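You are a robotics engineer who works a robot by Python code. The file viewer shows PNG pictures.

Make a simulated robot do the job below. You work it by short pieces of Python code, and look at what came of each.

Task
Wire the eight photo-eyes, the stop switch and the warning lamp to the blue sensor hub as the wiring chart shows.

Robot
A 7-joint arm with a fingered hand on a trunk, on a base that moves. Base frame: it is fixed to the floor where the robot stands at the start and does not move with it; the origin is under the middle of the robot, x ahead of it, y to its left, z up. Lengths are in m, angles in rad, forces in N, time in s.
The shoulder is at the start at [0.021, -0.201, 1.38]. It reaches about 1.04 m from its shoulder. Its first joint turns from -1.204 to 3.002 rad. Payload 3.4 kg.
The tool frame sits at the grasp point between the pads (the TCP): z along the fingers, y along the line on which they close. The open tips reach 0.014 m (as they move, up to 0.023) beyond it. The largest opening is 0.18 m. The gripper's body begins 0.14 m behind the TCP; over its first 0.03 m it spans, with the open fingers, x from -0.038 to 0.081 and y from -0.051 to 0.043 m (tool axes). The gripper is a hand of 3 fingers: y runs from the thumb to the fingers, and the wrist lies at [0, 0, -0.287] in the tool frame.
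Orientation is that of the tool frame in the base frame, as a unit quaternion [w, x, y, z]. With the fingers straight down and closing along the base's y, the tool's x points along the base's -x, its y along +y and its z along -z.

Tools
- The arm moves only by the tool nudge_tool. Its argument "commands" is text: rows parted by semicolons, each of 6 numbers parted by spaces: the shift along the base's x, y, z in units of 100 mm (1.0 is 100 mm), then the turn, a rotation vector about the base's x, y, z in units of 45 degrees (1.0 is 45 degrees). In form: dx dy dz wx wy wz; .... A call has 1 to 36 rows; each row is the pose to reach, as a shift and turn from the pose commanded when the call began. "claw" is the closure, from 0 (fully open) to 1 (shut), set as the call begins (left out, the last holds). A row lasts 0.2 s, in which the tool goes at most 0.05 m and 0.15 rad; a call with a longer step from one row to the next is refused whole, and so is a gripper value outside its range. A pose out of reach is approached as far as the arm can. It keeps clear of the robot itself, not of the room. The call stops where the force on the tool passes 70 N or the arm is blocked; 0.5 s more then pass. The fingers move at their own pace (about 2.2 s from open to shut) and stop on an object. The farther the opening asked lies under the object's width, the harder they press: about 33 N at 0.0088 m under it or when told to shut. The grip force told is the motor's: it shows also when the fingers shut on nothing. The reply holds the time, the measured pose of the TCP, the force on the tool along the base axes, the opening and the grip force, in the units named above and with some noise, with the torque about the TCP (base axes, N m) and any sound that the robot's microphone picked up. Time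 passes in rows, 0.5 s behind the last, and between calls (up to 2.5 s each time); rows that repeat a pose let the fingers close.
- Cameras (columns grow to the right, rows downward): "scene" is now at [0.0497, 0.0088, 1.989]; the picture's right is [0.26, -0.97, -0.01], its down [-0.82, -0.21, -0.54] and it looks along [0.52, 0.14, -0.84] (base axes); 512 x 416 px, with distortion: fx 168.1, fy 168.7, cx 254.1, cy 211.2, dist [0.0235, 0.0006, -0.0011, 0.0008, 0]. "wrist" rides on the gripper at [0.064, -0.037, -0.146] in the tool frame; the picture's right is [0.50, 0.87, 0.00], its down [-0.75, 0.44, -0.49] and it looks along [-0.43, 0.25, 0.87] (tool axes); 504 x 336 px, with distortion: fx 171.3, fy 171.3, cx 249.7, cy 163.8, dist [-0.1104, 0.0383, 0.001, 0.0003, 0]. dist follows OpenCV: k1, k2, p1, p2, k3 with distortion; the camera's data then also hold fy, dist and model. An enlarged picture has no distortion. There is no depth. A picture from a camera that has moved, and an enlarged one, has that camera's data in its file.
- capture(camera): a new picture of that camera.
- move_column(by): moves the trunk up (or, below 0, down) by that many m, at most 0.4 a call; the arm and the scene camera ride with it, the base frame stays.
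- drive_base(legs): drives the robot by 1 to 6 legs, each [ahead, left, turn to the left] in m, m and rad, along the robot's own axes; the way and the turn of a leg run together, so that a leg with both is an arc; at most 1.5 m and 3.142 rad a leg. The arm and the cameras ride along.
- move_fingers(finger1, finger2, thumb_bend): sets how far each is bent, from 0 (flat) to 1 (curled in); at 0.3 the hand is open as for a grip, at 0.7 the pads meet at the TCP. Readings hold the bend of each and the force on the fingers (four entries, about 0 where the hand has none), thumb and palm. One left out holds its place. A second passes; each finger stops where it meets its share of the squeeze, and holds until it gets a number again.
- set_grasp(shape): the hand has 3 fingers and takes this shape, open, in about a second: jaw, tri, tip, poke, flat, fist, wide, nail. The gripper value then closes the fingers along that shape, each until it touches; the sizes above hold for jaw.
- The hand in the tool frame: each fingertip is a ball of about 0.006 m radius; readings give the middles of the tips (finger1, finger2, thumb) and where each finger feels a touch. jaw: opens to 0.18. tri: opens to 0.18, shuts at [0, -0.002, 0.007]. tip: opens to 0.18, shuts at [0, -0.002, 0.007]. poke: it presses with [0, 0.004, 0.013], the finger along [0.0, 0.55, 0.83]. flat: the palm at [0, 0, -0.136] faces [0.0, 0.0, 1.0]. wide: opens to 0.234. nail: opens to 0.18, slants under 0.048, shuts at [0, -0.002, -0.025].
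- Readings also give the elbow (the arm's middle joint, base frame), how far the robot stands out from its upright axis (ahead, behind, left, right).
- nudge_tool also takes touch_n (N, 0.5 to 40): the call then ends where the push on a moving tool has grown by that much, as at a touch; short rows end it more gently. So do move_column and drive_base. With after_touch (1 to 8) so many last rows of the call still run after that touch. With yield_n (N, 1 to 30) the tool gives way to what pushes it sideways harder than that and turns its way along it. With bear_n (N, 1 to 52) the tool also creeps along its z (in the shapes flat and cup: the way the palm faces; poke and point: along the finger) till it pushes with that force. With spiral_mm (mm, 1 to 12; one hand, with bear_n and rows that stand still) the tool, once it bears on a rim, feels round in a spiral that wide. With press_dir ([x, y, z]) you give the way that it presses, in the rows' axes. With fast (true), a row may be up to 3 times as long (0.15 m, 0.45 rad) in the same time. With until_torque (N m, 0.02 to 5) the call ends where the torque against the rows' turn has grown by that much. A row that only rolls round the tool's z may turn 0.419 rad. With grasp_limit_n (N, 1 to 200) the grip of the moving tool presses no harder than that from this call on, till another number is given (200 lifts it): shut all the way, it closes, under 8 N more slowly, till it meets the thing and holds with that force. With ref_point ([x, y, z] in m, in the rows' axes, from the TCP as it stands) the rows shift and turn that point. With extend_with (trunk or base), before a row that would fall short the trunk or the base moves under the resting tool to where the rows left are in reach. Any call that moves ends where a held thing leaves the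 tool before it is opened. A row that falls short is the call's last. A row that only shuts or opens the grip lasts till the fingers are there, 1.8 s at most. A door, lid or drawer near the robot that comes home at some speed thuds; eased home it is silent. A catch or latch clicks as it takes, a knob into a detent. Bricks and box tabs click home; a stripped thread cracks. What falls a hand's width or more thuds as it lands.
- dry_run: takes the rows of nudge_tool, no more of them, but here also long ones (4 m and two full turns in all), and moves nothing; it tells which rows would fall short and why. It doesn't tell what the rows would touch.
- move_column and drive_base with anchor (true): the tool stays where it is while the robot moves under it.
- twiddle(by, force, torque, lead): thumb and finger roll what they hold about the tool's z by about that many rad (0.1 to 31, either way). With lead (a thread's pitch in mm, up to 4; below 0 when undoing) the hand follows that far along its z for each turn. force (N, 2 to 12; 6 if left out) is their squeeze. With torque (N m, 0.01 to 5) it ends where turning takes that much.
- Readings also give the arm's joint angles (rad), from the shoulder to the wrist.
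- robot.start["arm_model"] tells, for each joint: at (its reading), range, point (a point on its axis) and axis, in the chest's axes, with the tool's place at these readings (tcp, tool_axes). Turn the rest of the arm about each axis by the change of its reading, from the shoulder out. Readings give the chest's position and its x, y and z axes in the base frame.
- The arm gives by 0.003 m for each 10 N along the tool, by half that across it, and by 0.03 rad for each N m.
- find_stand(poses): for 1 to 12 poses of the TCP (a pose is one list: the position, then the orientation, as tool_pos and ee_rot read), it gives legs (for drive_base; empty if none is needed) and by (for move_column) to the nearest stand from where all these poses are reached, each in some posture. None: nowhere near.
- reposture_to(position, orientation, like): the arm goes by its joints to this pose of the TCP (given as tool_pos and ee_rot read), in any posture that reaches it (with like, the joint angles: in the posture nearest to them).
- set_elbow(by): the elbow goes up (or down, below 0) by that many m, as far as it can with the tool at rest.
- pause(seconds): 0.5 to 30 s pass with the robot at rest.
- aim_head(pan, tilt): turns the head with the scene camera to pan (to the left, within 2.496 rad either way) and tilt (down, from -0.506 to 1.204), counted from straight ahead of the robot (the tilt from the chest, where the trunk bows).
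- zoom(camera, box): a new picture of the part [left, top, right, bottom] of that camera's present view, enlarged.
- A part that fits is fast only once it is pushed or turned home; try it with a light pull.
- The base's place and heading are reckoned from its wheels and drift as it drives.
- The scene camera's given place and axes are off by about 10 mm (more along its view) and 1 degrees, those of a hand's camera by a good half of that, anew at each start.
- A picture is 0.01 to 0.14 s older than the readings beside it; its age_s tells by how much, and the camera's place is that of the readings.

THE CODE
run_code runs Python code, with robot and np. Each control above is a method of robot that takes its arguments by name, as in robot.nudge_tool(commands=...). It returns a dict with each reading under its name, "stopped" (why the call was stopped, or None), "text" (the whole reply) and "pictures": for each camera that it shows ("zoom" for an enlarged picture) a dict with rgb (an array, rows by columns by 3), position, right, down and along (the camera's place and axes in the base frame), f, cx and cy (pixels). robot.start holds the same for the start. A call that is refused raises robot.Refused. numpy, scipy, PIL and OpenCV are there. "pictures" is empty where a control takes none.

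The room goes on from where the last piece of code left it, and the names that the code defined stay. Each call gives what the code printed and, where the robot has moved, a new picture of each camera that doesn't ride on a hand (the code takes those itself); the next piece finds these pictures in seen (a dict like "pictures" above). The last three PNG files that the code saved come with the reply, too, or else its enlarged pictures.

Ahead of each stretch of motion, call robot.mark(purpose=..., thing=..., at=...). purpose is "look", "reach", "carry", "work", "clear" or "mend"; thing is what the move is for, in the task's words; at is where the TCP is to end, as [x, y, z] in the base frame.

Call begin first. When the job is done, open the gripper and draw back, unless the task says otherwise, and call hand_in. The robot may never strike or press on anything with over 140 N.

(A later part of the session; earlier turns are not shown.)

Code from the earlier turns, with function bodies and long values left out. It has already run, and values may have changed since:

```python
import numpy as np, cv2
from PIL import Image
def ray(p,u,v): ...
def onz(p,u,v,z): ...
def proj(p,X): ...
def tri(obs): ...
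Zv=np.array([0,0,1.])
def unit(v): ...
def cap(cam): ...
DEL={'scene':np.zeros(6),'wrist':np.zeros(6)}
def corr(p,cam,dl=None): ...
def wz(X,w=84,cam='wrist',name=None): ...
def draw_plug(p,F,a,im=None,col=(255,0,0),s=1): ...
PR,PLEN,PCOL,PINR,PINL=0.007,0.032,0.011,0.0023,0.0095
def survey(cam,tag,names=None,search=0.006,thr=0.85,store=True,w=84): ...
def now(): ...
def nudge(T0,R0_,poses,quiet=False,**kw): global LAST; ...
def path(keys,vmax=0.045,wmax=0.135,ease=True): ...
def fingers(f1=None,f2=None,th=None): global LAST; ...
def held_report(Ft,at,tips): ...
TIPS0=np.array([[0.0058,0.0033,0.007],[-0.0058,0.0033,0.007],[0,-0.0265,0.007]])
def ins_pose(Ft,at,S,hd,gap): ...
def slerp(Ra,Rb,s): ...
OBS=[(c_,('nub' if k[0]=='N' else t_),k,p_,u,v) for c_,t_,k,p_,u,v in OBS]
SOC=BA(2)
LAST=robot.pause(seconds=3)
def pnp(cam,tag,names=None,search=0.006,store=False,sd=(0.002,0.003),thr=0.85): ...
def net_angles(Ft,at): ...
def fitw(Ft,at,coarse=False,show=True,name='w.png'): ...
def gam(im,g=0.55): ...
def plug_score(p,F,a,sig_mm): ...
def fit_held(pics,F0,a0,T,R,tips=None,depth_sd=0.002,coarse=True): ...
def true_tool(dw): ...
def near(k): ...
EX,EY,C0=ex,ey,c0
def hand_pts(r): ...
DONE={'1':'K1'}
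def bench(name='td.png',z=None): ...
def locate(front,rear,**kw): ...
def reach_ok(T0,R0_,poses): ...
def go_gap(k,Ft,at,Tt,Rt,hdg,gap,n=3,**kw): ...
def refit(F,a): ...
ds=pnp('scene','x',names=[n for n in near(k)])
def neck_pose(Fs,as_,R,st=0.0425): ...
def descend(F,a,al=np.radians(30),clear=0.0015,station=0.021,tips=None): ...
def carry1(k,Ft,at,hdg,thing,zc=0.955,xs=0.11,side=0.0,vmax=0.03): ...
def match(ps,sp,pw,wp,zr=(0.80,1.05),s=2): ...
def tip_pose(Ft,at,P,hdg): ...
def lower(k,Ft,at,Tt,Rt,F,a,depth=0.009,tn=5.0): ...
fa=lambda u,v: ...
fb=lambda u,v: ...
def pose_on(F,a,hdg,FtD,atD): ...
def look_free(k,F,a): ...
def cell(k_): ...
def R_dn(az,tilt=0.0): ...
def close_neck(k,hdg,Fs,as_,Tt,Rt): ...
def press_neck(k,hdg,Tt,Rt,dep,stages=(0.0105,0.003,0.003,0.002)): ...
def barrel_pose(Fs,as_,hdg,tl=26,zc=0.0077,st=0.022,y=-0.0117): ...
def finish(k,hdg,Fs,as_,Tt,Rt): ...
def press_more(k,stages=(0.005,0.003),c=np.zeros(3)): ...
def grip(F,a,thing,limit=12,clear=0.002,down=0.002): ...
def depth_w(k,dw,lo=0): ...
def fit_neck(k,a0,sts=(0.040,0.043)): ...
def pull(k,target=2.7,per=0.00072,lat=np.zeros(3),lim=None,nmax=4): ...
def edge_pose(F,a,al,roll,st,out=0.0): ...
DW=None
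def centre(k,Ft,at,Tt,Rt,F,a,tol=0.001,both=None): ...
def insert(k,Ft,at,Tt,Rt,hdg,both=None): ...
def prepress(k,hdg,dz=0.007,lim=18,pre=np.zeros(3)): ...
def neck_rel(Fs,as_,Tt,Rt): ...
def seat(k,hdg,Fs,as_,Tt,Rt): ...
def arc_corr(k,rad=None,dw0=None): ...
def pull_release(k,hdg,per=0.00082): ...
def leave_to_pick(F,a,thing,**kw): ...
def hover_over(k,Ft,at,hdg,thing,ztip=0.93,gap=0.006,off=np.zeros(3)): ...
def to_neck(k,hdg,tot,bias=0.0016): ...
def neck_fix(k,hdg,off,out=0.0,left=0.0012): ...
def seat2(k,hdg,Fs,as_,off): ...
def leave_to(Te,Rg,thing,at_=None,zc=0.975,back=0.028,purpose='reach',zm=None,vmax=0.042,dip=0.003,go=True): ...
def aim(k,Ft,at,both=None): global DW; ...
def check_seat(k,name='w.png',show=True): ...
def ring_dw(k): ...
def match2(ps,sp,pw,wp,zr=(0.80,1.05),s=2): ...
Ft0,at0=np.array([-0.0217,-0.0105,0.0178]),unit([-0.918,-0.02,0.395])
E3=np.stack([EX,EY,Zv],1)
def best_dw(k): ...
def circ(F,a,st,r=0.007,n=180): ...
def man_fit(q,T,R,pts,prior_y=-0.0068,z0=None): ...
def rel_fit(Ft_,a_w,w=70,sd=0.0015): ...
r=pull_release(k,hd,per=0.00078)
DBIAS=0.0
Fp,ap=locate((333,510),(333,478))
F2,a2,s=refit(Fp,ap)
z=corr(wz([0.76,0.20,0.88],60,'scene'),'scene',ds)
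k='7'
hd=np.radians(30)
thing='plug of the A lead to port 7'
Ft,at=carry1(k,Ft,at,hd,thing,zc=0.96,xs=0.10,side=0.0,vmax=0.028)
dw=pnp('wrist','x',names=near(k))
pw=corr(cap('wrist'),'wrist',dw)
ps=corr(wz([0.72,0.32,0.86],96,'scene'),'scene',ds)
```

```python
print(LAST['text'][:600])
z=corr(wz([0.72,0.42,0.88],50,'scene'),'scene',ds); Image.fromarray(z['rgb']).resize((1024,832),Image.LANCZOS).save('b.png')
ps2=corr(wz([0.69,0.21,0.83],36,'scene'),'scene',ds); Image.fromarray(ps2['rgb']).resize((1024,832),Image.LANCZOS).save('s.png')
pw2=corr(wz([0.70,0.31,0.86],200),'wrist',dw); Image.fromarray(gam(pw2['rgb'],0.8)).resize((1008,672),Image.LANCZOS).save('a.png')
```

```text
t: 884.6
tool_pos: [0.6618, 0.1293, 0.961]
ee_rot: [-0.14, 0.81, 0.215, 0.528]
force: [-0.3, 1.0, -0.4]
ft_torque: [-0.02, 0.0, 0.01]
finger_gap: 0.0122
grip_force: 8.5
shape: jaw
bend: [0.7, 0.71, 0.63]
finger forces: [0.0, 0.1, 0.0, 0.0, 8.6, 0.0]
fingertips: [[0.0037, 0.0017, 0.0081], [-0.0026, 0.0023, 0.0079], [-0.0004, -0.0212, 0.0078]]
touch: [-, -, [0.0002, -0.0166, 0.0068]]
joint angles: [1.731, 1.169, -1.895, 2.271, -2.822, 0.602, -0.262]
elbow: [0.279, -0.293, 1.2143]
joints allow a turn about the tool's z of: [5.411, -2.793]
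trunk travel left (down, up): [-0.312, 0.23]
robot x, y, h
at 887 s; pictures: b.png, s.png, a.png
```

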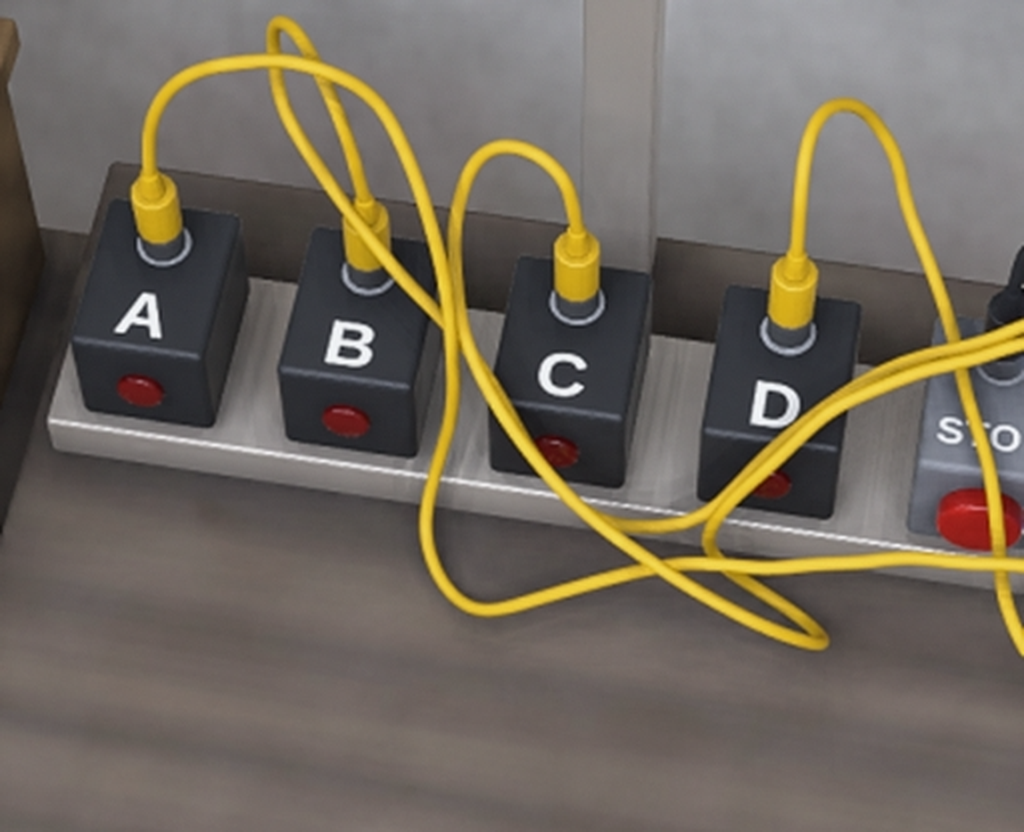

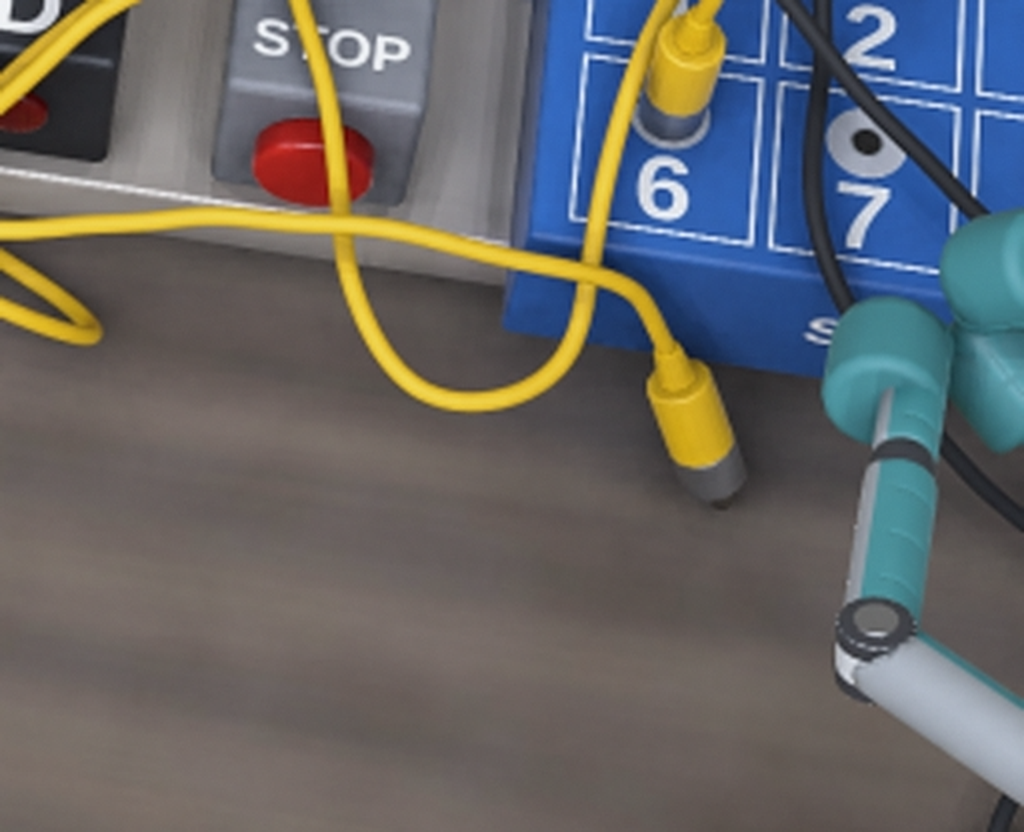

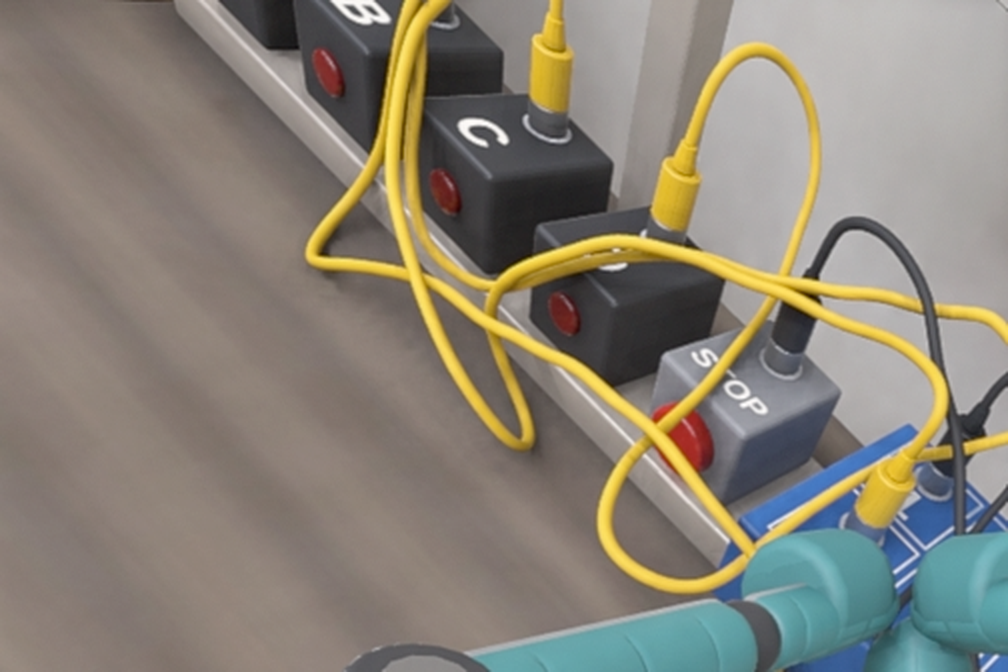

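```python
pin=onz(ps2,722/2,503/2,0.803); print(pin)
X,e=tri([(ps2,715/2,478/2),(pw,421/2,366/2)]); print('collar',X,e)
# rear face 41 mm from the pin tip along the scene ray
o,d=ray(ps2,679/2,385/2); ts=np.linspace(1.1,1.5,4001); P=o+np.outer(ts,d); dd=np.linalg.norm(P-pin,axis=1); i=np.where((dd[:-1]>0.0405)&(dd[1:]<=0.0405))[0][0]; Rr=P[i]; print('rear',Rr)
a0=unit(pin-Rr); F0=Rr+a0*0.032
T,R=now()
q=corr(wz(F0-a0*0.014,50),'wrist',dw); q2=corr(wz(F0-a0*0.012,16,'scene'),'scene',ds)
F,a,s=fit_held([q,q2],F0,a0,T,R,coarse=True); print(F,a,s,[round(float(plug_score(p,F,a,0.25)),2) for p in (q,q2)], 'el',np.degrees(np.arcsin(-a[2])),'az',np.degrees(np.arctan2(a[1],a[0])), 'pin',F+a*PINL)
Image.fromarray(np.hstack([draw_plug(q,F,a,gam(q['rgb'],0.7))[:330],draw_plug(q2,F,a,gam(q2['rgb'],0.7))[43:373]])).save('w.png')
```

```text
[0.6962 0.1612 0.803 ]
collar [0.7028 0.1636 0.8023] 0.00030667975739510423
rear [0.7041 0.1783 0.8389]
[0.6993 0.164  0.8085] [-0.2647 -0.4477 -0.8541] 0.5415164205434846 [0.48, 0.62] el 58.66055940081895 az -120.59837590043848 pin [0.6968 0.1598 0.8004]
at 887 s; pictures: w.png
```

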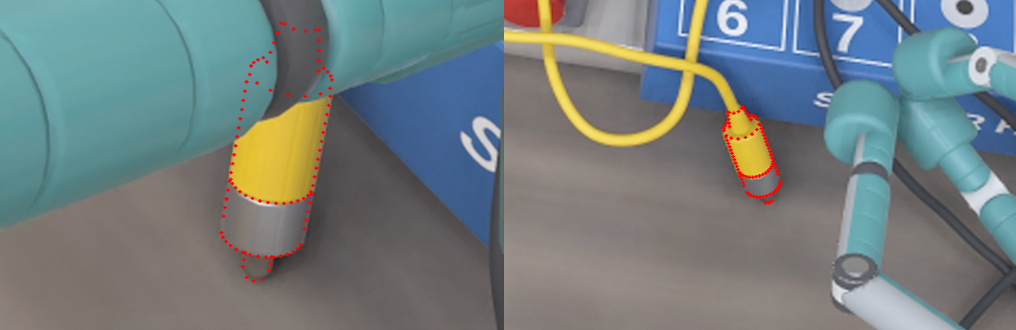

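```python
Fq,aq=F.copy(),a.copy(); T0,R0_=now()
for g in (0,10,20):
    Tg,Rg=barrel_pose(Fq,aq,np.radians(g),tl=25,zc=0.0071,st=0.0235); Tp=Tg-Rg[:,2]*0.03
    poses=path([(T0,R0_),(T0+(Tp-T0)*[1,0.6,0.45]-EX*0.01,slerp(R0_,Rg,0.6)),(Tp,Rg)],vmax=0.035)
    tips=[Tg+Rg@t for t in TIPS0]
    print(g,'tool z',Rg[:,2].round(2),'tips hub-x',[round(float((t-C0)@EX),3) for t in tips],'z',[round(float(t[2]),3) for t in tips],'min z of hand',round(min((Tg+Rg@p_)[2]-r_ for p_,r_ in hand_pts(0.02)),3),reach_ok(T0,R0_,poses+[(Tg,Rg)]))
    for h2 in (0,8,15):
        Th,Rh=ins_pose(Ft0,at0,SOC['7'],np.radians(h2),0.004)
        pp=path([(Tg,Rg),(Tg+[-0.005,0,0.05],slerp(Rg,Rh,0.4)),(Th+[-0.04,0,0.015],Rh),(Th,Rh)],vmax=0.04)
        print('    final',h2,reach_ok(T0,R0_,poses+[(Tg,Rg)]+pp+[(Th-Zv*0.02,Rh)]))
```

```text
0 tool z [ 0.76 -0.3  -0.57] tips hub-x [-0.099, -0.107, -0.101] z [0.84, 0.832, 0.822] min z of hand 0.843 True
    final 0 True
DRY: would fall short: row 14, 15, 16, 17 (row 14: joint 5 at its end (1 is at the shoulder); short by 0.017 m and 0.087 rad; another posture of the arm reaches the last pose; with extend_with the robot looks for a place from which the rows are in reach)
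fingertips at the last pose, as now bent (base frame): [[0.763, 0.138, 0.887], [0.76, 0.137, 0.878], [0.758, 0.151, 0.883]]
    final 8 False
DRY: would fall short: row 14, 15, 16, 17, 18 (row 14: joint 5 at its end (1 is at the shoulder); short by 0.006 m and 0.052 rad; another posture of the arm reaches the last pose; with extend_with the robot looks for a place from which the rows are in reach)
fingertips at the last pose, as now bent (base frame): [[0.764, 0.138, 0.887], [0.761, 0.137, 0.878], [0.757, 0.151, 0.883]]
    final 15 False
10 tool z [ 0.75 -0.17 -0.64] tips hub-x [-0.097, -0.105, -0.103] z [0.839, 0.831, 0.822] min z of hand 0.85 True
    final 0 True
DRY: would fall short: row 13, 14, 15, 16 (row 13: joint 3, 5 at its end (1 is at the shoulder); short by 0.011 m and 0.07 rad; another posture of the arm reaches the last pose; with extend_with the robot looks for a place from which the rows are in reach)
fingertips at the last pose, as now bent (base frame): [[0.763, 0.138, 0.887], [0.76, 0.137, 0.878], [0.758, 0.151, 0.883]]
    final 8 False
DRY: would fall short: row 13 (row 13: joint 5 at its end (1 is at the shoulder); short by 0.022 m and 0.122 rad; another posture of the arm reaches the last pose; with extend_with the robot looks for a place from which the rows are in reach)
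fingertips at the last pose, as now bent (base frame): [[0.764, 0.138, 0.887], [0.761, 0.137, 0.878], [0.757, 0.151, 0.883]]
    final 15 False
20 tool z [ 0.71 -0.03 -0.7 ] tips hub-x [-0.094, -0.102, -0.106] z [0.838, 0.831, 0.823] min z of hand 0.858 True
    final 0 True
DRY: would fall short: row 13, 14, 15, 16 (row 13: joint 5 at its end (1 is at the shoulder); short by 0.019 m and 0.105 rad; another posture of the arm reaches the last pose; with extend_with the robot looks for a place from which the rows are in reach)
fingertips at the last pose, as now bent (base frame): [[0.763, 0.138, 0.887], [0.76, 0.137, 0.878], [0.758, 0.151, 0.883]]
    final 8 False
    final 15 True
at 887 s; pictures: scene
```

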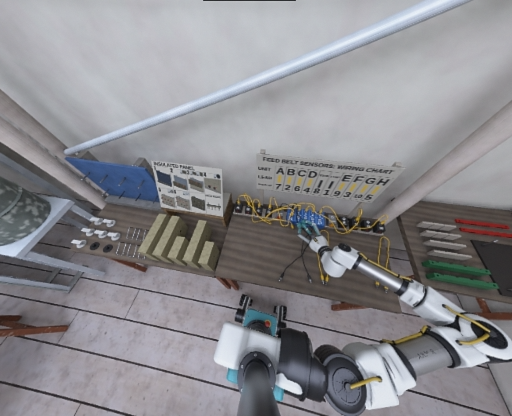

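```python
g=np.radians(4); thing='fallen plug of the A lead'
Tg,Rg=barrel_pose(Fq,aq,g,tl=25,zc=0.0071,st=0.0235); Tp=Tg-Rg[:,2]*0.026
robot.mark(purpose='mend',thing=thing,at=Tg.tolist())
fingers(0.70,0.70,0.60)
T0,R0_=now()
poses=path([(T0,R0_),(T0+(Tp-T0)*[1,0.6,0.45]-EX*0.02,slerp(R0_,Rg,0.6)),(Tp,Rg)],vmax=0.035)
assert reach_ok(T0,R0_,poses+[(Tg,Rg)])
nudge(T0,R0_,poses)
def free2(F,a,k=None,w=70):
    dw=pnp('wrist','x',names=near(k)) if k else DEL['wrist']; Tt,Rt=true_tool(dw)
    q=corr(wz(F-a*0.016,w),'wrist',dw); q2=corr(wz(F-a*0.012,16,'scene'),'scene',ds)
    F1,a1,s1=fit_held([q],F,a,Tt,Rt,coarse=True,depth_sd=0.0015)
    F2,a2,s2=fit_held([q,q2],F1,a1,Tt,Rt,coarse=False)
    print('wrist',F1,a1,round(s1,2),'| both',F2,a2,[round(float(plug_score(p,F2,a2,0.25)),2) for p in (q,q2)],'ang',np.degrees(np.arccos(unit(F-q['position'])@unit(F-q2['position']))).round())
    held_report(Rt.T@(F2-Tt),Rt.T@a2,LAST['fingertips']); net_angles(Rt.T@(F2-Tt),Rt.T@a2)
    Image.fromarray(np.hstack([draw_plug(q,F2,a2,gam(q['rgb'],0.7))[:330],draw_plug(q2,F2,a2,gam(q2['rgb'],0.7))[43:373]])).save('w.png')
    return F1,a1,F2,a2,Tt,Rt
F1,a1,F2,a2,Tt,Rt=free2(Fq,aq,k)
```

```text
t: 888.3 | tool_pos: [0.6614, 0.1298, 0.9609] | force: [-0.2, 0.2, -0.5] | mean force: [0.01, -0.27, -0.06] | ft_torque: [0.0, 0.01, -0.01] | grip_force: 0.1 | bend: [0.7, 0.7, 0.6] | finger forces: [0.0, 0.1, 0.1, 0.0, 0.1, 0.0] | joint angles: [1.73, 1.168, -1.894, 2.272, -2.824, 0.604, -0.26]
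   tips [[0.0062, 0.0022, 0.008], [-0.0062, 0.0025, 0.0081], [0.0004, -0.0291, 0.0078]] gap 0.0176
t: 891.2 | tool_pos: [0.6788, 0.1717, 0.8554] | force: [0.6, 0.0, -1.0] | ft_torque: [0.04, -0.02, -0.01] | grip_force: 0.0 | bend: [0.7, 0.7, 0.6] | finger forces: [0.0, 0.1, 0.1, 0.0, 0.0, 0.0] | joint angles: [1.571, 0.422, -1.847, 1.941, -2.613, 1.651, -0.218]
   joints allow a turn about the tool's z of: [3.491, -3.316]
   pnp wrist 2 [-1.   0.7  1.6 -0.  -0.9 -0.2] rms 0.15
wrist [0.6995 0.1653 0.809 ] [-0.2406 -0.4465 -0.8618] 0.66 | both [0.6998 0.1648 0.8084] [-0.2408 -0.4481 -0.8609] [0.67, 0.17] ang 25.0
   in hand F [-0.0193 -0.0134  0.0431] a [-0.8943 -0.007   0.4474] tilt 26.6 stations [38.6 27.5 33.3] radii [25.2 29.9 27.8]
   contact angles toward tips (f1,f2,thumb) [55. 59. 73.]
at 891 s; pictures: scene, w.png
```

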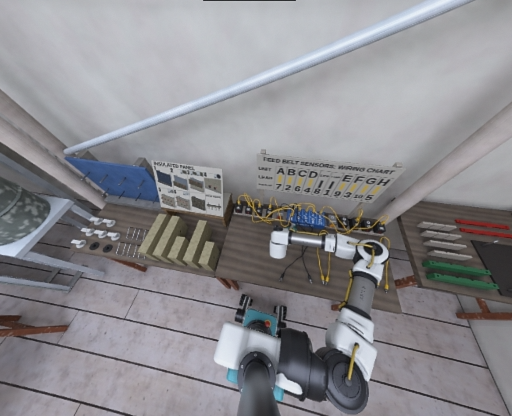

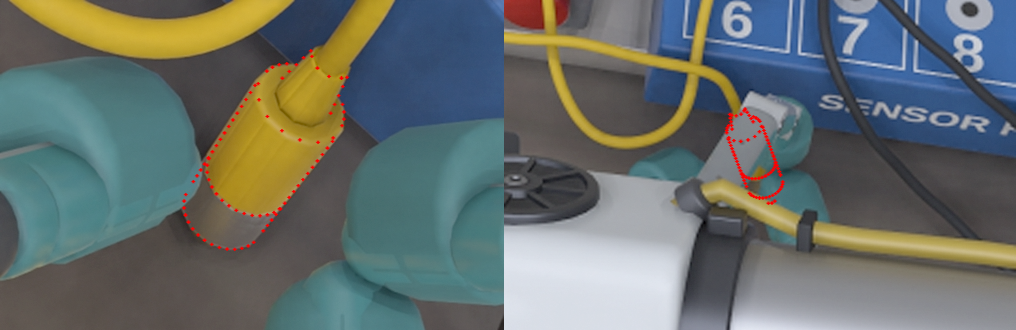

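```python
Fq,aq=(F1+F2)/2,unit(a1+a2)
Tg,Rg=barrel_pose(Fq,aq,g,tl=25,zc=0.0071,st=0.0235,y=-0.0125)
d=Tg-Tt; dz_=Rg[:,2]*(d@Rg[:,2]); dl=d-dz_
nudge(Tt,Rt,[(Tt+dl*min(1,2.5*s)+dz_*s,slerp(Rt,Rg,min(1,2*s))) for s in (0.2,0.5,0.8,1)])
T,R=now(); Ft,at,T,R,im=fitw(Rg.T@(Fq-Tg),Rg.T@aq); print(T+R@Ft,R@at)
```

```text
t: 892.3 | tool_pos: [0.6986, 0.1665, 0.8416] | force: [0.0, 0.5, 0.4] | ft_torque: [-0.01, -0.02, -0.03] | grip_force: 0.0 | bend: [0.7, 0.7, 0.6] | finger forces: [0.0, 0.0, 0.0, 0.0, 0.0, 0.0] | joint angles: [1.552, 0.435, -1.868, 1.897, -2.669, 1.583, -0.22]
   joints allow a turn about the tool's z of: [3.491, -3.316]
   in hand F [-0.0217 -0.013   0.0166] a [-0.9122 -0.0095  0.4096] tilt 24.2 stations [27.3 19.7 23.7] radii [14.7 14.5  8.2]
   score 0.7
   contact angles toward tips (f1,f2,thumb) [-11.   3.   2.]
[0.6992 0.164  0.8099] [-0.2538 -0.439  -0.8619]
at 892 s; pictures: scene, w.png
```

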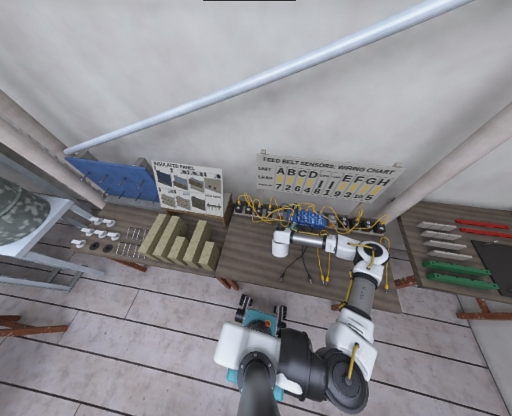

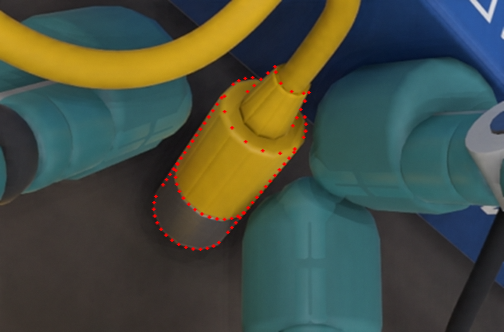

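```python
T1,R1=now(); d=-R1[:,1]*0.0012
nudge(T1,R1,[(T1+d*s,R1) for s in (0.6,1,1,1)],claw=1.0,grasp_limit_n=12)
Ft[1]=-0.0105
Ft,at,T,R,im=fitw(Ft,at); print(LAST['fingertips'])
```

```text
t: 893.5 | tool_pos: [0.699, 0.1674, 0.8392] | force: [0.2, 1.0, -0.1] | mean force: [0.22, 0.24, 0.39] | ft_torque: [-0.03, -0.01, -0.03] | grip_force: 12.1 | bend: [0.7, 0.71, 0.63] | finger forces: [0.0, 0.0, 0.1, 0.1, 11.5, 0.0] | joint angles: [1.55, 0.435, -1.869, 1.895, -2.67, 1.581, -0.218]
   touch: [-, -, [-0.0002, -0.0169, 0.0069]]
   joints allow a turn about the tool's z of: [3.491, -3.316]
   in hand F [-0.0218 -0.0104  0.0172] a [-0.9031  0.0011  0.4294] tilt 25.4 stations [27.5 19.9 24.1] radii [12.4 12.1 10.6]
   score 0.47
   contact angles toward tips (f1,f2,thumb) [-13.   4.   1.]
[[0.0039, 0.0005, 0.0076], [-0.0046, 0.0006, 0.0083], [0.0001, -0.0211, 0.0063]]
at 894 s; pictures: scene, w.png
```

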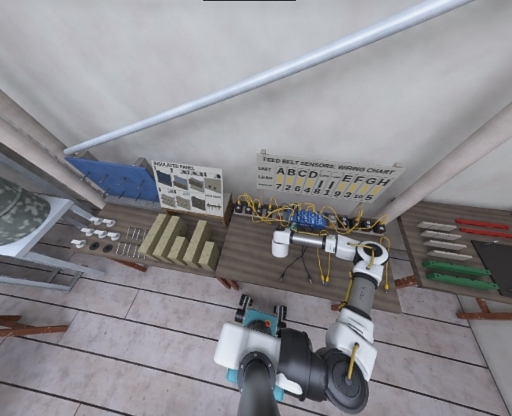

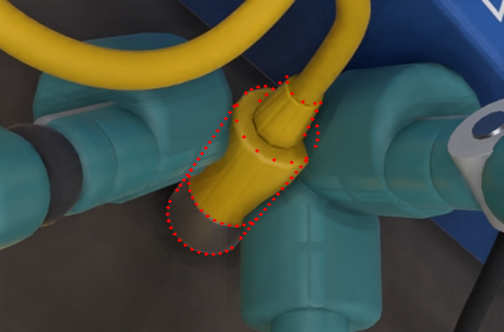

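```python
X=match2(ps,[(740,318),(770,355),(795,385),(820,415),(845,442)],pw,[(470,153),(490,175),(503,215),(508,260),(514,310),(519,360),(526,410),(528,440)],zr=(0.85,0.98)); print(((X-SOC['7'])@E3*1000).round())
```

```text
(740, 318) [0.8113 0.1981 0.878 ] res 0.0 z range 0.85 0.913
(770, 355) [0.7779 0.1783 0.895 ] res 0.1 z range 0.856 0.927
(795, 385) [0.7533 0.1626 0.9065] res 0.0 z range 0.872 0.934
(820, 415) [0.7289 0.1478 0.919 ] res 0.0 z range 0.887 0.942
(845, 442) [0.7182 0.1314 0.9135] res 0.0 z range 0.88 0.938
[[ 54.  45.  14.]
 [ 19.  28.  31.]
 [ -7.  14.  42.]
 [-33.   1.  55.]
 [-45. -14.  49.]]
at 894 s; pictures: none, as the robot has not moved
```

```python
hd=np.radians(0); hv=np.array([np.cos(hd),np.sin(hd),0]); lv=np.array([-hv[1],hv[0],0]); thing='plug of the A lead to port 7'
T0,R0_=now(); Th,Rh=ins_pose(Ft,at,SOC[k]-EX*0.055+EY*0.004,hd,0.008)
k1=T0-R0_[:,2]*0.016-EY*0.004; k2=T0+[-0.024,-0.012,0.036]
poses=path([(T0,R0_),(k1,R0_),(k2,slerp(R0_,Rh,0.45)),(Th+[-0.012,0,-0.004],slerp(R0_,Rh,0.9)),(Th,Rh)],vmax=0.014,wmax=0.08)
Tf,Rf=ins_pose(Ft,at,SOC[k],hd,0.003)
assert reach_ok(T0,R0_,poses+[(Tf,Rf),(Tf-Zv*0.015,Rf)])
robot.mark(purpose='carry',thing=thing,at=Tf.tolist()); nudge(T0,R0_,poses)
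Ft1,at1,T,R,im=fitw(Ft,at); print('turned',np.degrees(np.arccos(min(1,at1@at))).round(1)); Ft,at=Ft1,at1
dw=pnp('wrist','x',names=near(k))
pw2=corr(wz(SOC[k]+Zv*0.01,130),'wrist',dw); Image.fromarray(gam(pw2['rgb'],0.8)).resize((1008,672),Image.LANCZOS).save('a.png')
ps2=corr(wz(SOC[k]+Zv*0.01,30,'scene'),'scene',ds); Image.fromarray(ps2['rgb']).resize((1024,832),Image.LANCZOS).save('s.png')
```

```text
t: 896.0 | tool_pos: [0.7, 0.1377, 0.9086] | force: [-1.0, -0.1, 0.3] | ft_torque: [-0.03, -0.01, 0.01] | grip_force: 12.0 | bend: [0.7, 0.71, 0.63] | finger forces: [0.0, 0.1, 0.0, 0.0, 11.6, 0.1] | joint angles: [1.868, 0.564, -2.182, 2.175, -2.852, 1.374, 0.471]
   touch: [-, -, [0.0003, -0.0167, 0.0065]]
   joints allow a turn about the tool's z of: [2.618, -3.84]
   in hand F [-0.0217 -0.01    0.018 ] a [-0.8846  0.0178  0.466 ] tilt 27.8 stations [27.4 19.9 24.5] radii [12.6 12.1 10.6]
   score 0.5
   contact angles toward tips (f1,f2,thumb) [-15.   4.   0.]
turned 2.5
   pnp wrist 1 [-0.3  0.2  0.  -0.1 -0.1 -0. ] rms 0.01
at 896 s; pictures: scene, w.png, a.png, s.png
```

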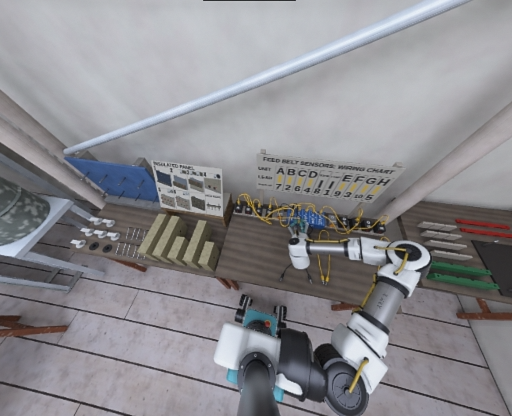

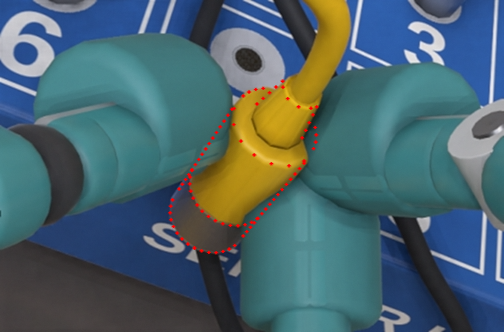

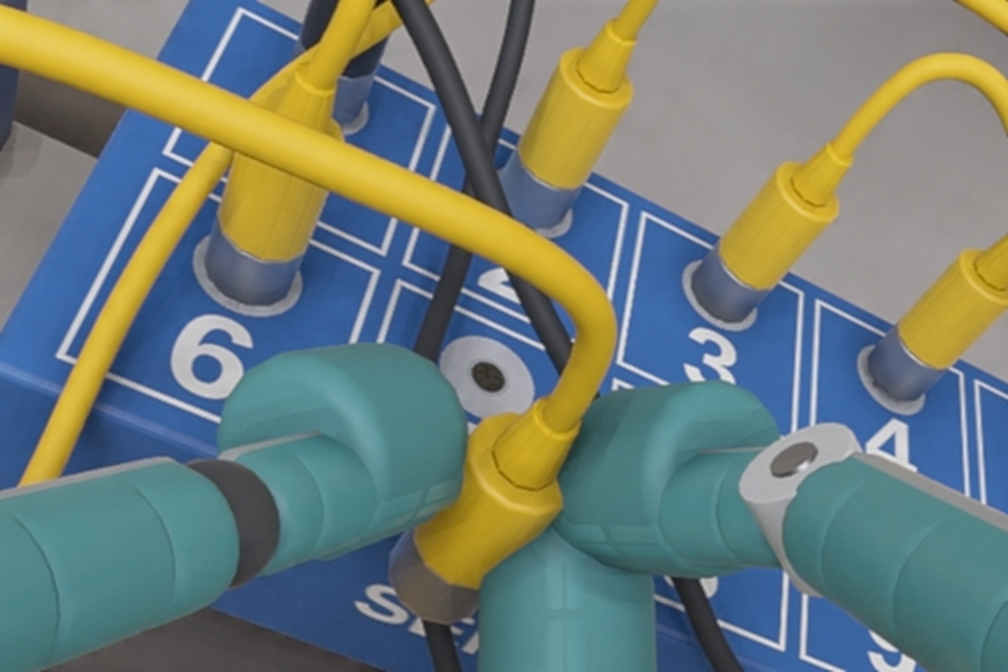

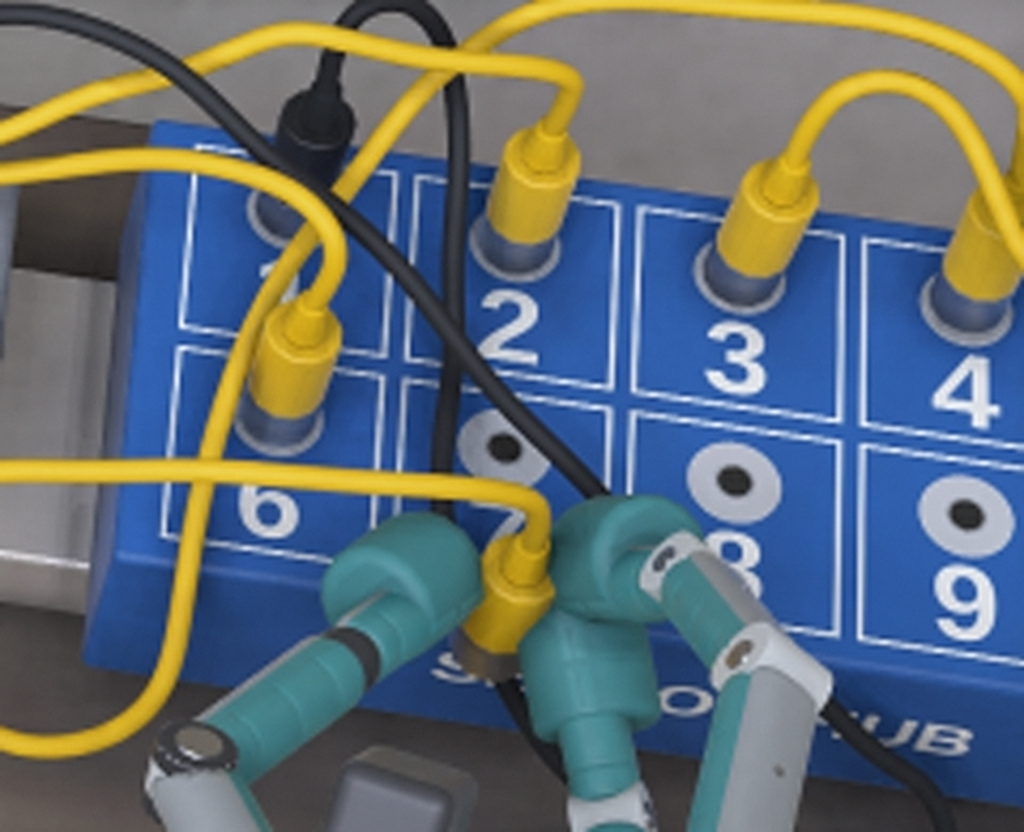

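```python
print(proj(pw2,SOC['7'])*2,proj(ps2,SOC['7'])*2,proj(pw2,SOC['3'])*2,proj(ps2,SOC['3'])*2)
X=match2(ps2,[(340,210),(400,270),(455,340),(510,405),(560,455),(598,495)],pw2,[(412,0),(445,80),(480,165),(520,265),(560,350),(600,430),(645,510),(690,590),(722,670)],zr=(0.85,0.98)); print(((X-SOC['7'])@E3*1000).round())
```

```text
[[487.9019 371.2979]] [[501.8064 447.2777]] [[718.5562 289.3468]] [[737.2057 273.1585]]
(340, 210) [0.7781 0.1908 0.909 ] res 15.4 z range 0.905 0.913
(400, 270) [0.7652 0.1783 0.9125] res 0.4 z range 0.91 0.914
(455, 340) [0.7569 0.1655 0.9055] res 0.3 z range 0.903 0.907
(510, 405) [0.7507 0.1527 0.897 ] res 0.2 z range 0.895 0.898
(560, 455) [0.7472 0.1412 0.889 ] res 0.2 z range 0.887 0.89
(598, 495) [0.743  0.1326 0.8845] res 0.2 z range 0.882 0.886
[[ 20.  40.  45.]
 [  6.  29.  48.]
 [ -3.  17.  41.]
 [-11.   5.  33.]
 [-15.  -7.  25.]
 [-20. -15.  20.]]
at 896 s; pictures: none, as the robot has not moved
```

```python
T0,R0_=now(); Th,Rh=ins_pose(Ft,at,SOC[k],hd,0.006)
up=Zv*0.032
poses=path([(T0,R0_),(Th+up*0.85-EX*0.032,slerp(R0_,Rh,0.6)),(Th+up-EX*0.008-EY*0.002,Rh),(Th+up*0.6+EX*0.002-EY*0.001,Rh),(Th,Rh)],vmax=0.016,wmax=0.08)
assert reach_ok(T0,R0_,poses)
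nudge(T0,R0_,poses)
Ft,at,Tt,Rt,F,a=aim(k,Ft,at); net_angles(Ft,at)
```

```text
t: 898.1 | tool_pos: [0.7549, 0.1391, 0.9095] | force: [-0.4, 0.1, -0.9] | ft_torque: [0.0, 0.0, -0.02] | grip_force: 11.8 | bend: [0.7, 0.71, 0.63] | finger forces: [0.1, 0.1, 0.0, 0.0, 11.5, 0.0] | joint angles: [1.876, 0.55, -2.169, 1.993, -2.784, 1.192, 0.412]
   touch: [-, -, [0.0001, -0.0168, 0.0068]]
   joints allow a turn about the tool's z of: [2.967, -3.84]
   pnp wrist 1 [-0.2  0.1  0.  -0.1 -0.1  0. ] rms 0.0
   wrist only: tip-hole [0.6 0.8 5.9] axis [-0.017  0.004 -1.   ] score 0.46
   in hand F [-0.0217 -0.0101  0.018 ] a [-0.8944  0.0131  0.447 ] tilt 26.6 stations [27.5 20.  24.5] radii [12.4 12.1 10.6]
   contact angles toward tips (f1,f2,thumb) [-12.   5.   3.]
at 898 s; pictures: scene, w.png
```

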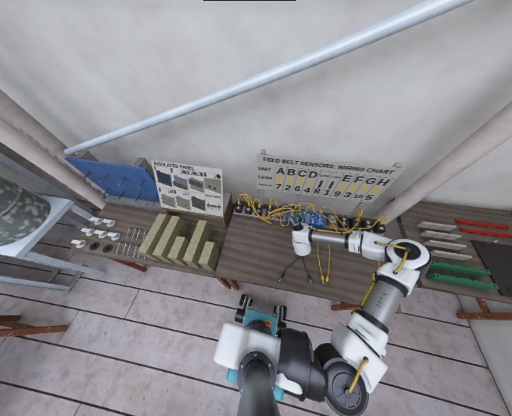

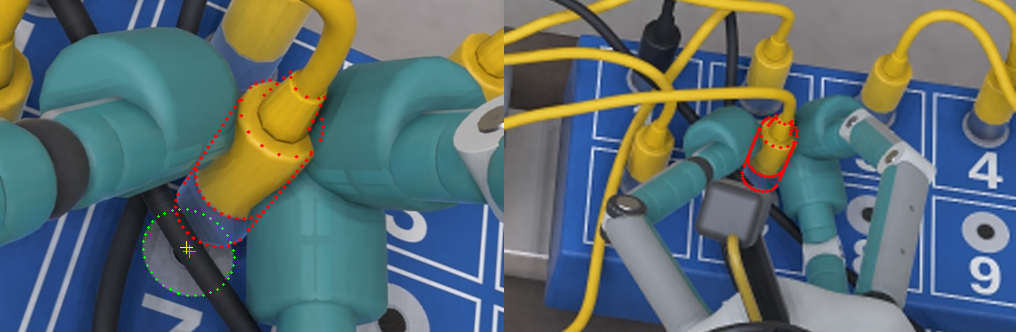

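```python
def best_dw(k):
    n0=len(OBS); o=survey('wrist','x',names=near(k),search=0.006,thr=0.85); n=len(OBS)-n0; del OBS[n0:]
    dw=pnp('wrist','x',names=near(k))
    if not k.isdigit() or n<2:
        dw,x,p_=arc_corr(k,rad=0.009,dw0=dw)
        if DBIAS:
            v=unit(SOC[k]-p_['position']); Rm=np.stack([p_['right'],p_['down'],p_['along']],1); dw=dw.copy(); dw[:3]+=Rm.T@v*DBIAS
    return dw
go_gap(k,Ft,at,Tt,Rt,hd,0.0017,n=2,quiet=True)
Ft,at,Tt,Rt,F,a=aim(k,Ft,at)
pw2=corr(wz(SOC[k]+Zv*0.005-EX*0.008,60),'wrist',DW); Image.fromarray(gam(pw2['rgb'],0.8)).resize((1008,672),Image.LANCZOS).save('a.png')
```

```text
pnp wrist 1 [-1.5 -0.5  0.4  0.3 -0.6  0. ] rms 0.03
   arc [ 0.07 -0.27  9.37] 0.202
   wrist only: tip-hole [ 0.3 -0.7  1.6] axis [-0.003  0.001 -1.   ] score 0.45
   in hand F [-0.0216 -0.0101  0.0182] a [-0.8927  0.0124  0.4504] tilt 26.8 stations [27.5 20.  24.5] radii [12.4 12.1 10.6]
at 899 s; pictures: scene, w.png, a.png
```

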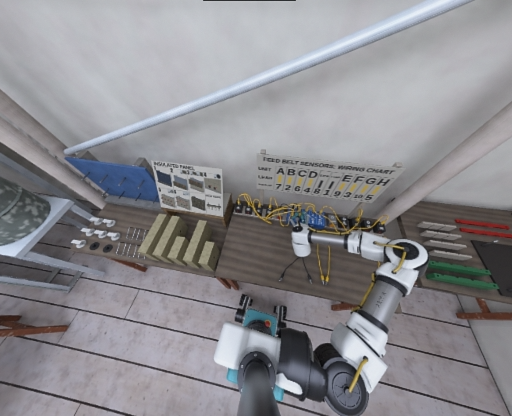

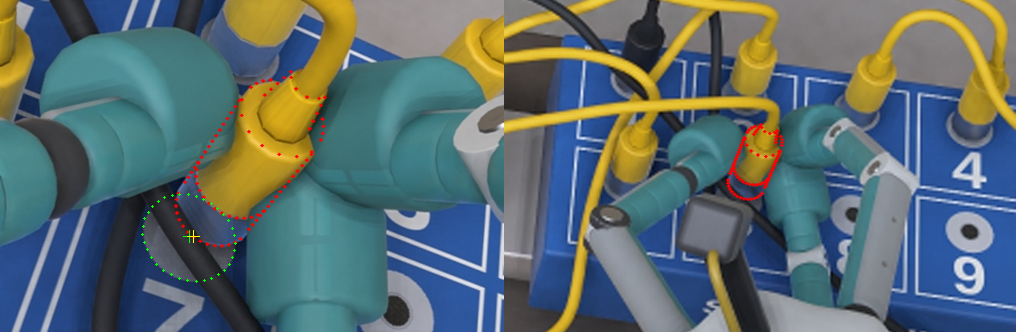

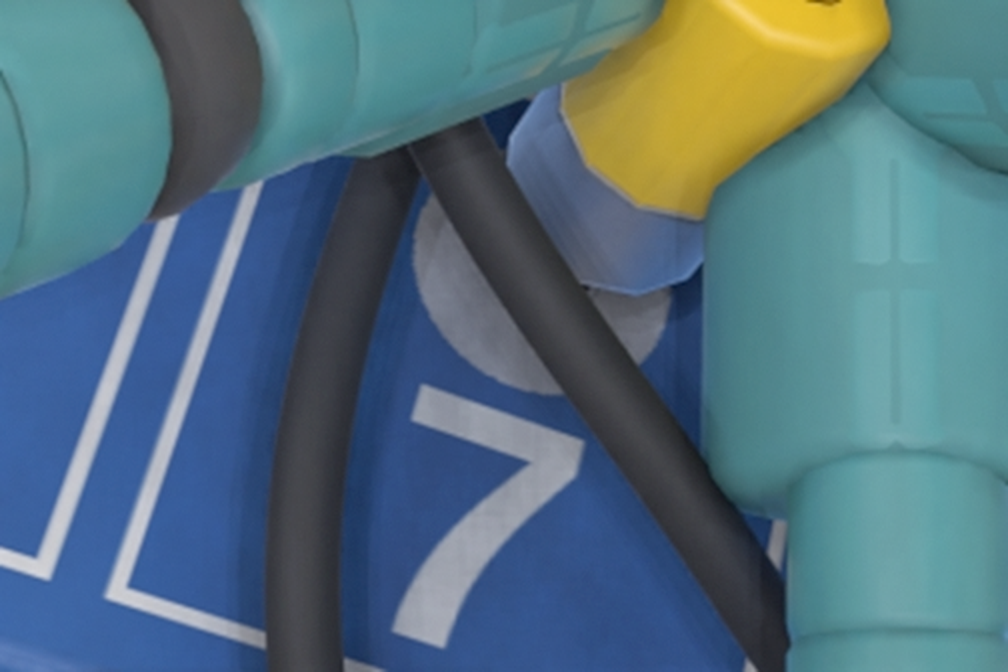

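```python
lower(k,Ft,at,Tt,Rt,F,a,depth=0.0075,tn=4.0)
Fs,as_,dep,Tt,Rt=check_seat(k)
if dep>2.5 and -as_[2]>np.cos(np.radians(6)):
    tot=prepress(k,hd,dz=0.0065,lim=14,pre=np.clip(as_*[1,1,0]*0.02,-0.001,0.001))
    Fs,as_,dep,Tt,Rt=check_seat(k)
```

```text
stopped: stopped in row 4: the force on the tool changed by as much as was asked; the commanded pose now lies on the row's line, as far along as the tool got | t: 900.5 | tool_pos: [0.7535, 0.1397, 0.8994] | force: [0.7, 0.4, 0.1] | ft_torque: [0.0, 0.03, 0.0] | grip_force: 12.4 | bend: [0.7, 0.71, 0.63] | finger forces: [0.1, 0.1, 0.1, 0.1, 11.9, 0.0] | joint angles: [1.85, 0.548, -2.171, 1.995, -2.822, 1.21, 0.424]
   touch: [-, -, [-0.0001, -0.0174, 0.0066]]
   joints allow a turn about the tool's z of: [2.793, -3.84]
   stopped in row 4: the force on the tool changed by as much as was asked; the commanded pose now lies on the row's line, as far along as the tool got
   pnp wrist 1 [-1.5 -0.3  0.4  0.2 -0.6  0.1] rms 0.02
   arc [-0.48  0.18  8.93] 0.17
   standing in 7 depth mm 3.6 axis [-0.043 -0.008 -0.999] lean 2.5 score [0.45, 0.4]
   in hand F [-0.0231 -0.0097  0.019 ] a [-0.9113  0.0218  0.4113] tilt 24.3 stations [29.  22.  26.6] radii [10.9 11.6 11. ]
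   contact angles toward tips (f1,f2,thumb) [-5. 11. 10.]
t: 901.6 | tool_pos: [0.7527, 0.1397, 0.8992] | force: [-0.5, 1.3, 7.6] | ft_torque: [0.08, -0.06, -0.02] | grip_force: 13.7 | bend: [0.7, 0.71, 0.63] | finger forces: [0.0, 0.0, 0.0, 0.0, 14.3, 0.0] | joint angles: [1.84, 0.548, -2.169, 1.995, -2.838, 1.216, 0.431]
   touch: [-, -, [-0.0005, -0.0172, 0.0055]]
   joints allow a turn about the tool's z of: [2.618, -3.84]
   pnp wrist 2 [-0.6  0.1 -1.2 -0.   0.1 -0.6] rms 0.18
   standing in 7 depth mm 5.5 axis [-0.043 -0.028 -0.999] lean 2.9 score [0.45, 0.41]
   in hand F [-0.0227 -0.0084  0.0203] a [-0.9134  0.0455  0.4046] tilt 23.9 stations [30.1 23.8 26.8] radii [11.  11.4 11.3]
   contact angles toward tips (f1,f2,thumb) [ 2. 19. 17.]
at 902 s; pictures: scene, w.png
```

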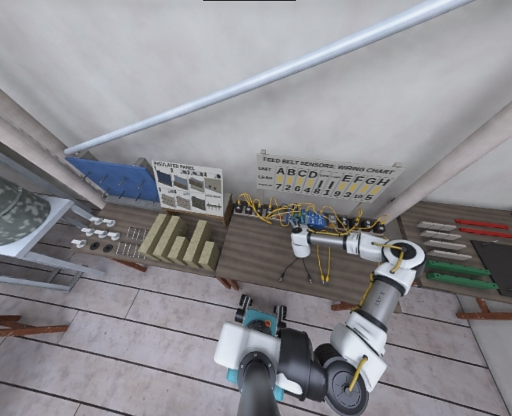

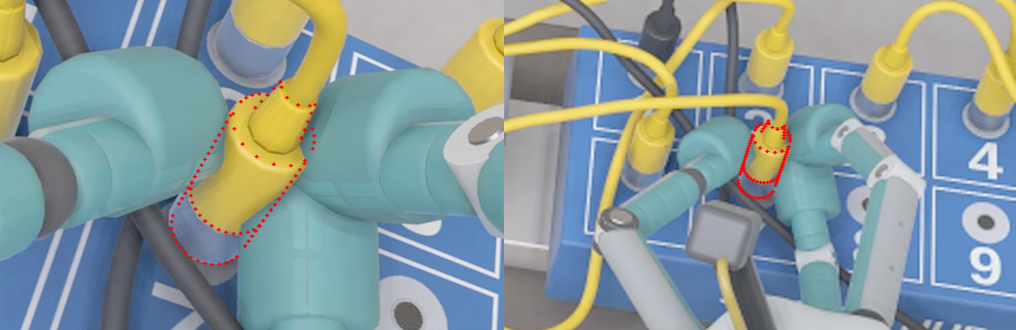

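```python
def best_dw(k):
    n0=len(OBS); o=survey('wrist','x',names=near(k),search=0.006,thr=0.85); n=len(OBS)-n0; del OBS[n0:]
    dw=pnp('wrist','x',names=near(k))
    if not k.isdigit() or n<2: dw,x,p_=arc_corr(k,rad=0.009,dw0=dw)
    if DBIAS:
        p_=corr(cap('wrist'),'wrist',dw); v=unit(SOC[k]-p_['position']); Rm=np.stack([p_['right'],p_['down'],p_['along']],1); dw=dw.copy(); dw[:3]+=Rm.T@v*DBIAS
    return dw
DBIAS=0.0018
Fs,as_,dep,Tt,Rt,off=to_neck(k,hd,tot,bias=0.001); print(LAST['stopped'],LAST['joint angles'])
```

```text
t: 903.8 | tool_pos: [0.7529, 0.1392, 0.8996] | force: [0.2, 0.3, 1.0] | mean force: [-0.12, -0.1, -0.02] | ft_torque: [0.02, 0.03, 0.0] | grip_force: 0.0 | bend: [0.7, 0.7, 0.61] | finger forces: [0.1, 0.0, 0.0, 0.0, 0.0, 0.0] | joint angles: [1.847, 0.548, -2.168, 1.998, -2.824, 1.216, 0.424]
   tips [[0.006, 0.0023, 0.007], [-0.0062, 0.0032, 0.0075], [0.0002, -0.0256, 0.0063]] gap 0.0151
   pnp wrist 1 [-1.5 -0.4  0.4  0.2 -0.6  0. ] rms 0.03
   arc [0. 0. 9.] 0.25
   standing in 7 depth mm 5.7 axis [-0.017 -0.053 -0.998] lean 3.2 score [0.66, 0.64]
   in hand F [-0.0226 -0.0097  0.0189] a [-0.8993  0.0666  0.4323] tilt 25.6 stations [30.1 18.9 27.1] radii [14.1 14.6 14.2]
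   contact angles toward tips (f1,f2,thumb) [-8.  8.  8.]
   pnp wrist 2 [-0.4 -0.6  1.1  0.7 -0.6 -0.4] rms 0.12
   standing in 7 depth mm 6.4 axis [-0.028 -0.061 -0.998] lean 3.9 score [0.57, 0.37]
   in hand F [-0.0398 -0.004   0.028 ] a [-0.8851  0.0658  0.4606] tilt 27.4 stations [49.8 38.7 46.9] radii [ 9.9 10.1 18.6]
   contact angles toward tips (f1,f2,thumb) [-16.   9.   3.]
   free fit [-0.0398 -0.0047  0.0282] [-0.8797  0.0473  0.4733] 0.61 neck offset tool [-1.4 -0.9  0.6] world [-0.2  0.9 -1.5]
   neck outward -0.0 left 0.9 up -1.5
None [1.899, 0.548, -2.149, 1.986, -2.716, 1.178, 0.354]
at 908 s; pictures: scene, w.png
```

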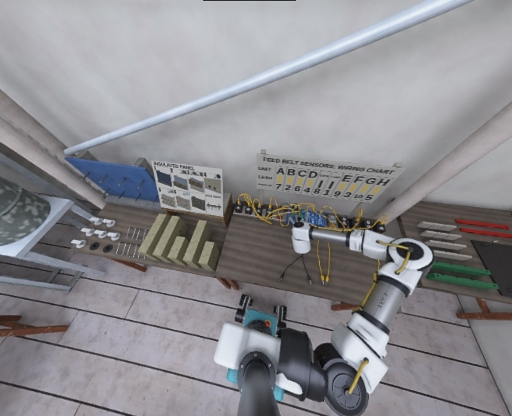

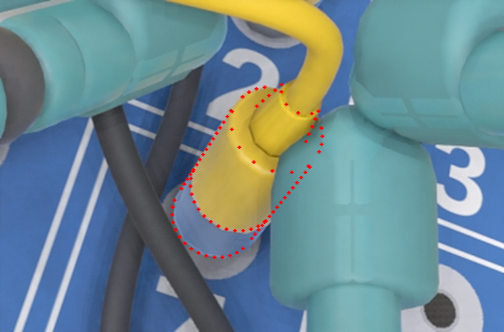

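```python
snap=seat2(k,hd,Fs,as_,off+hv*0.0004)
```

```text
closed [[0.0022, -0.0054, 0.0072], [0.0008, 0.0037, 0.0081], [0.0002, -0.0118, 0.006]] gap 15.5 0.0 [0.9, 1.2, 0.7]
   pnp wrist 1 [-2.2  0.3  0.3 -0.1 -0.8  0.2] rms 0.03
   arc [-0.3   0.24  8.57] 0.236
   standing in 7 depth mm 4.9 axis [ 0.145 -0.033 -0.989] lean 8.5 score [0.37, 0.3]
   in hand F [-0.0381 -0.0046  0.0245] a [-0.7934  0.0365  0.6076] tilt 37.4 stations [42.5 40.5 41.9] radii [10.8 14.5 10.3]
   contact angles toward tips (f1,f2,thumb) [-58. -45. -32.]
Traceback (most recent call last):
  File "code353", line 2, in <module>
    snap=seat2(k,hd,Fs,as_,off+hv*0.0004)
  File "code285", line 8, in seat2
    if g<0.0128 or LAST['finger forces'][4]<1.5: raise RuntimeError('neck not held')
                                                 ^^^^^^^^^^^^^^^^^^^^^^^^^^^^^^^^^^^
RuntimeError: neck not held
at 910 s; pictures: scene, w.png
```

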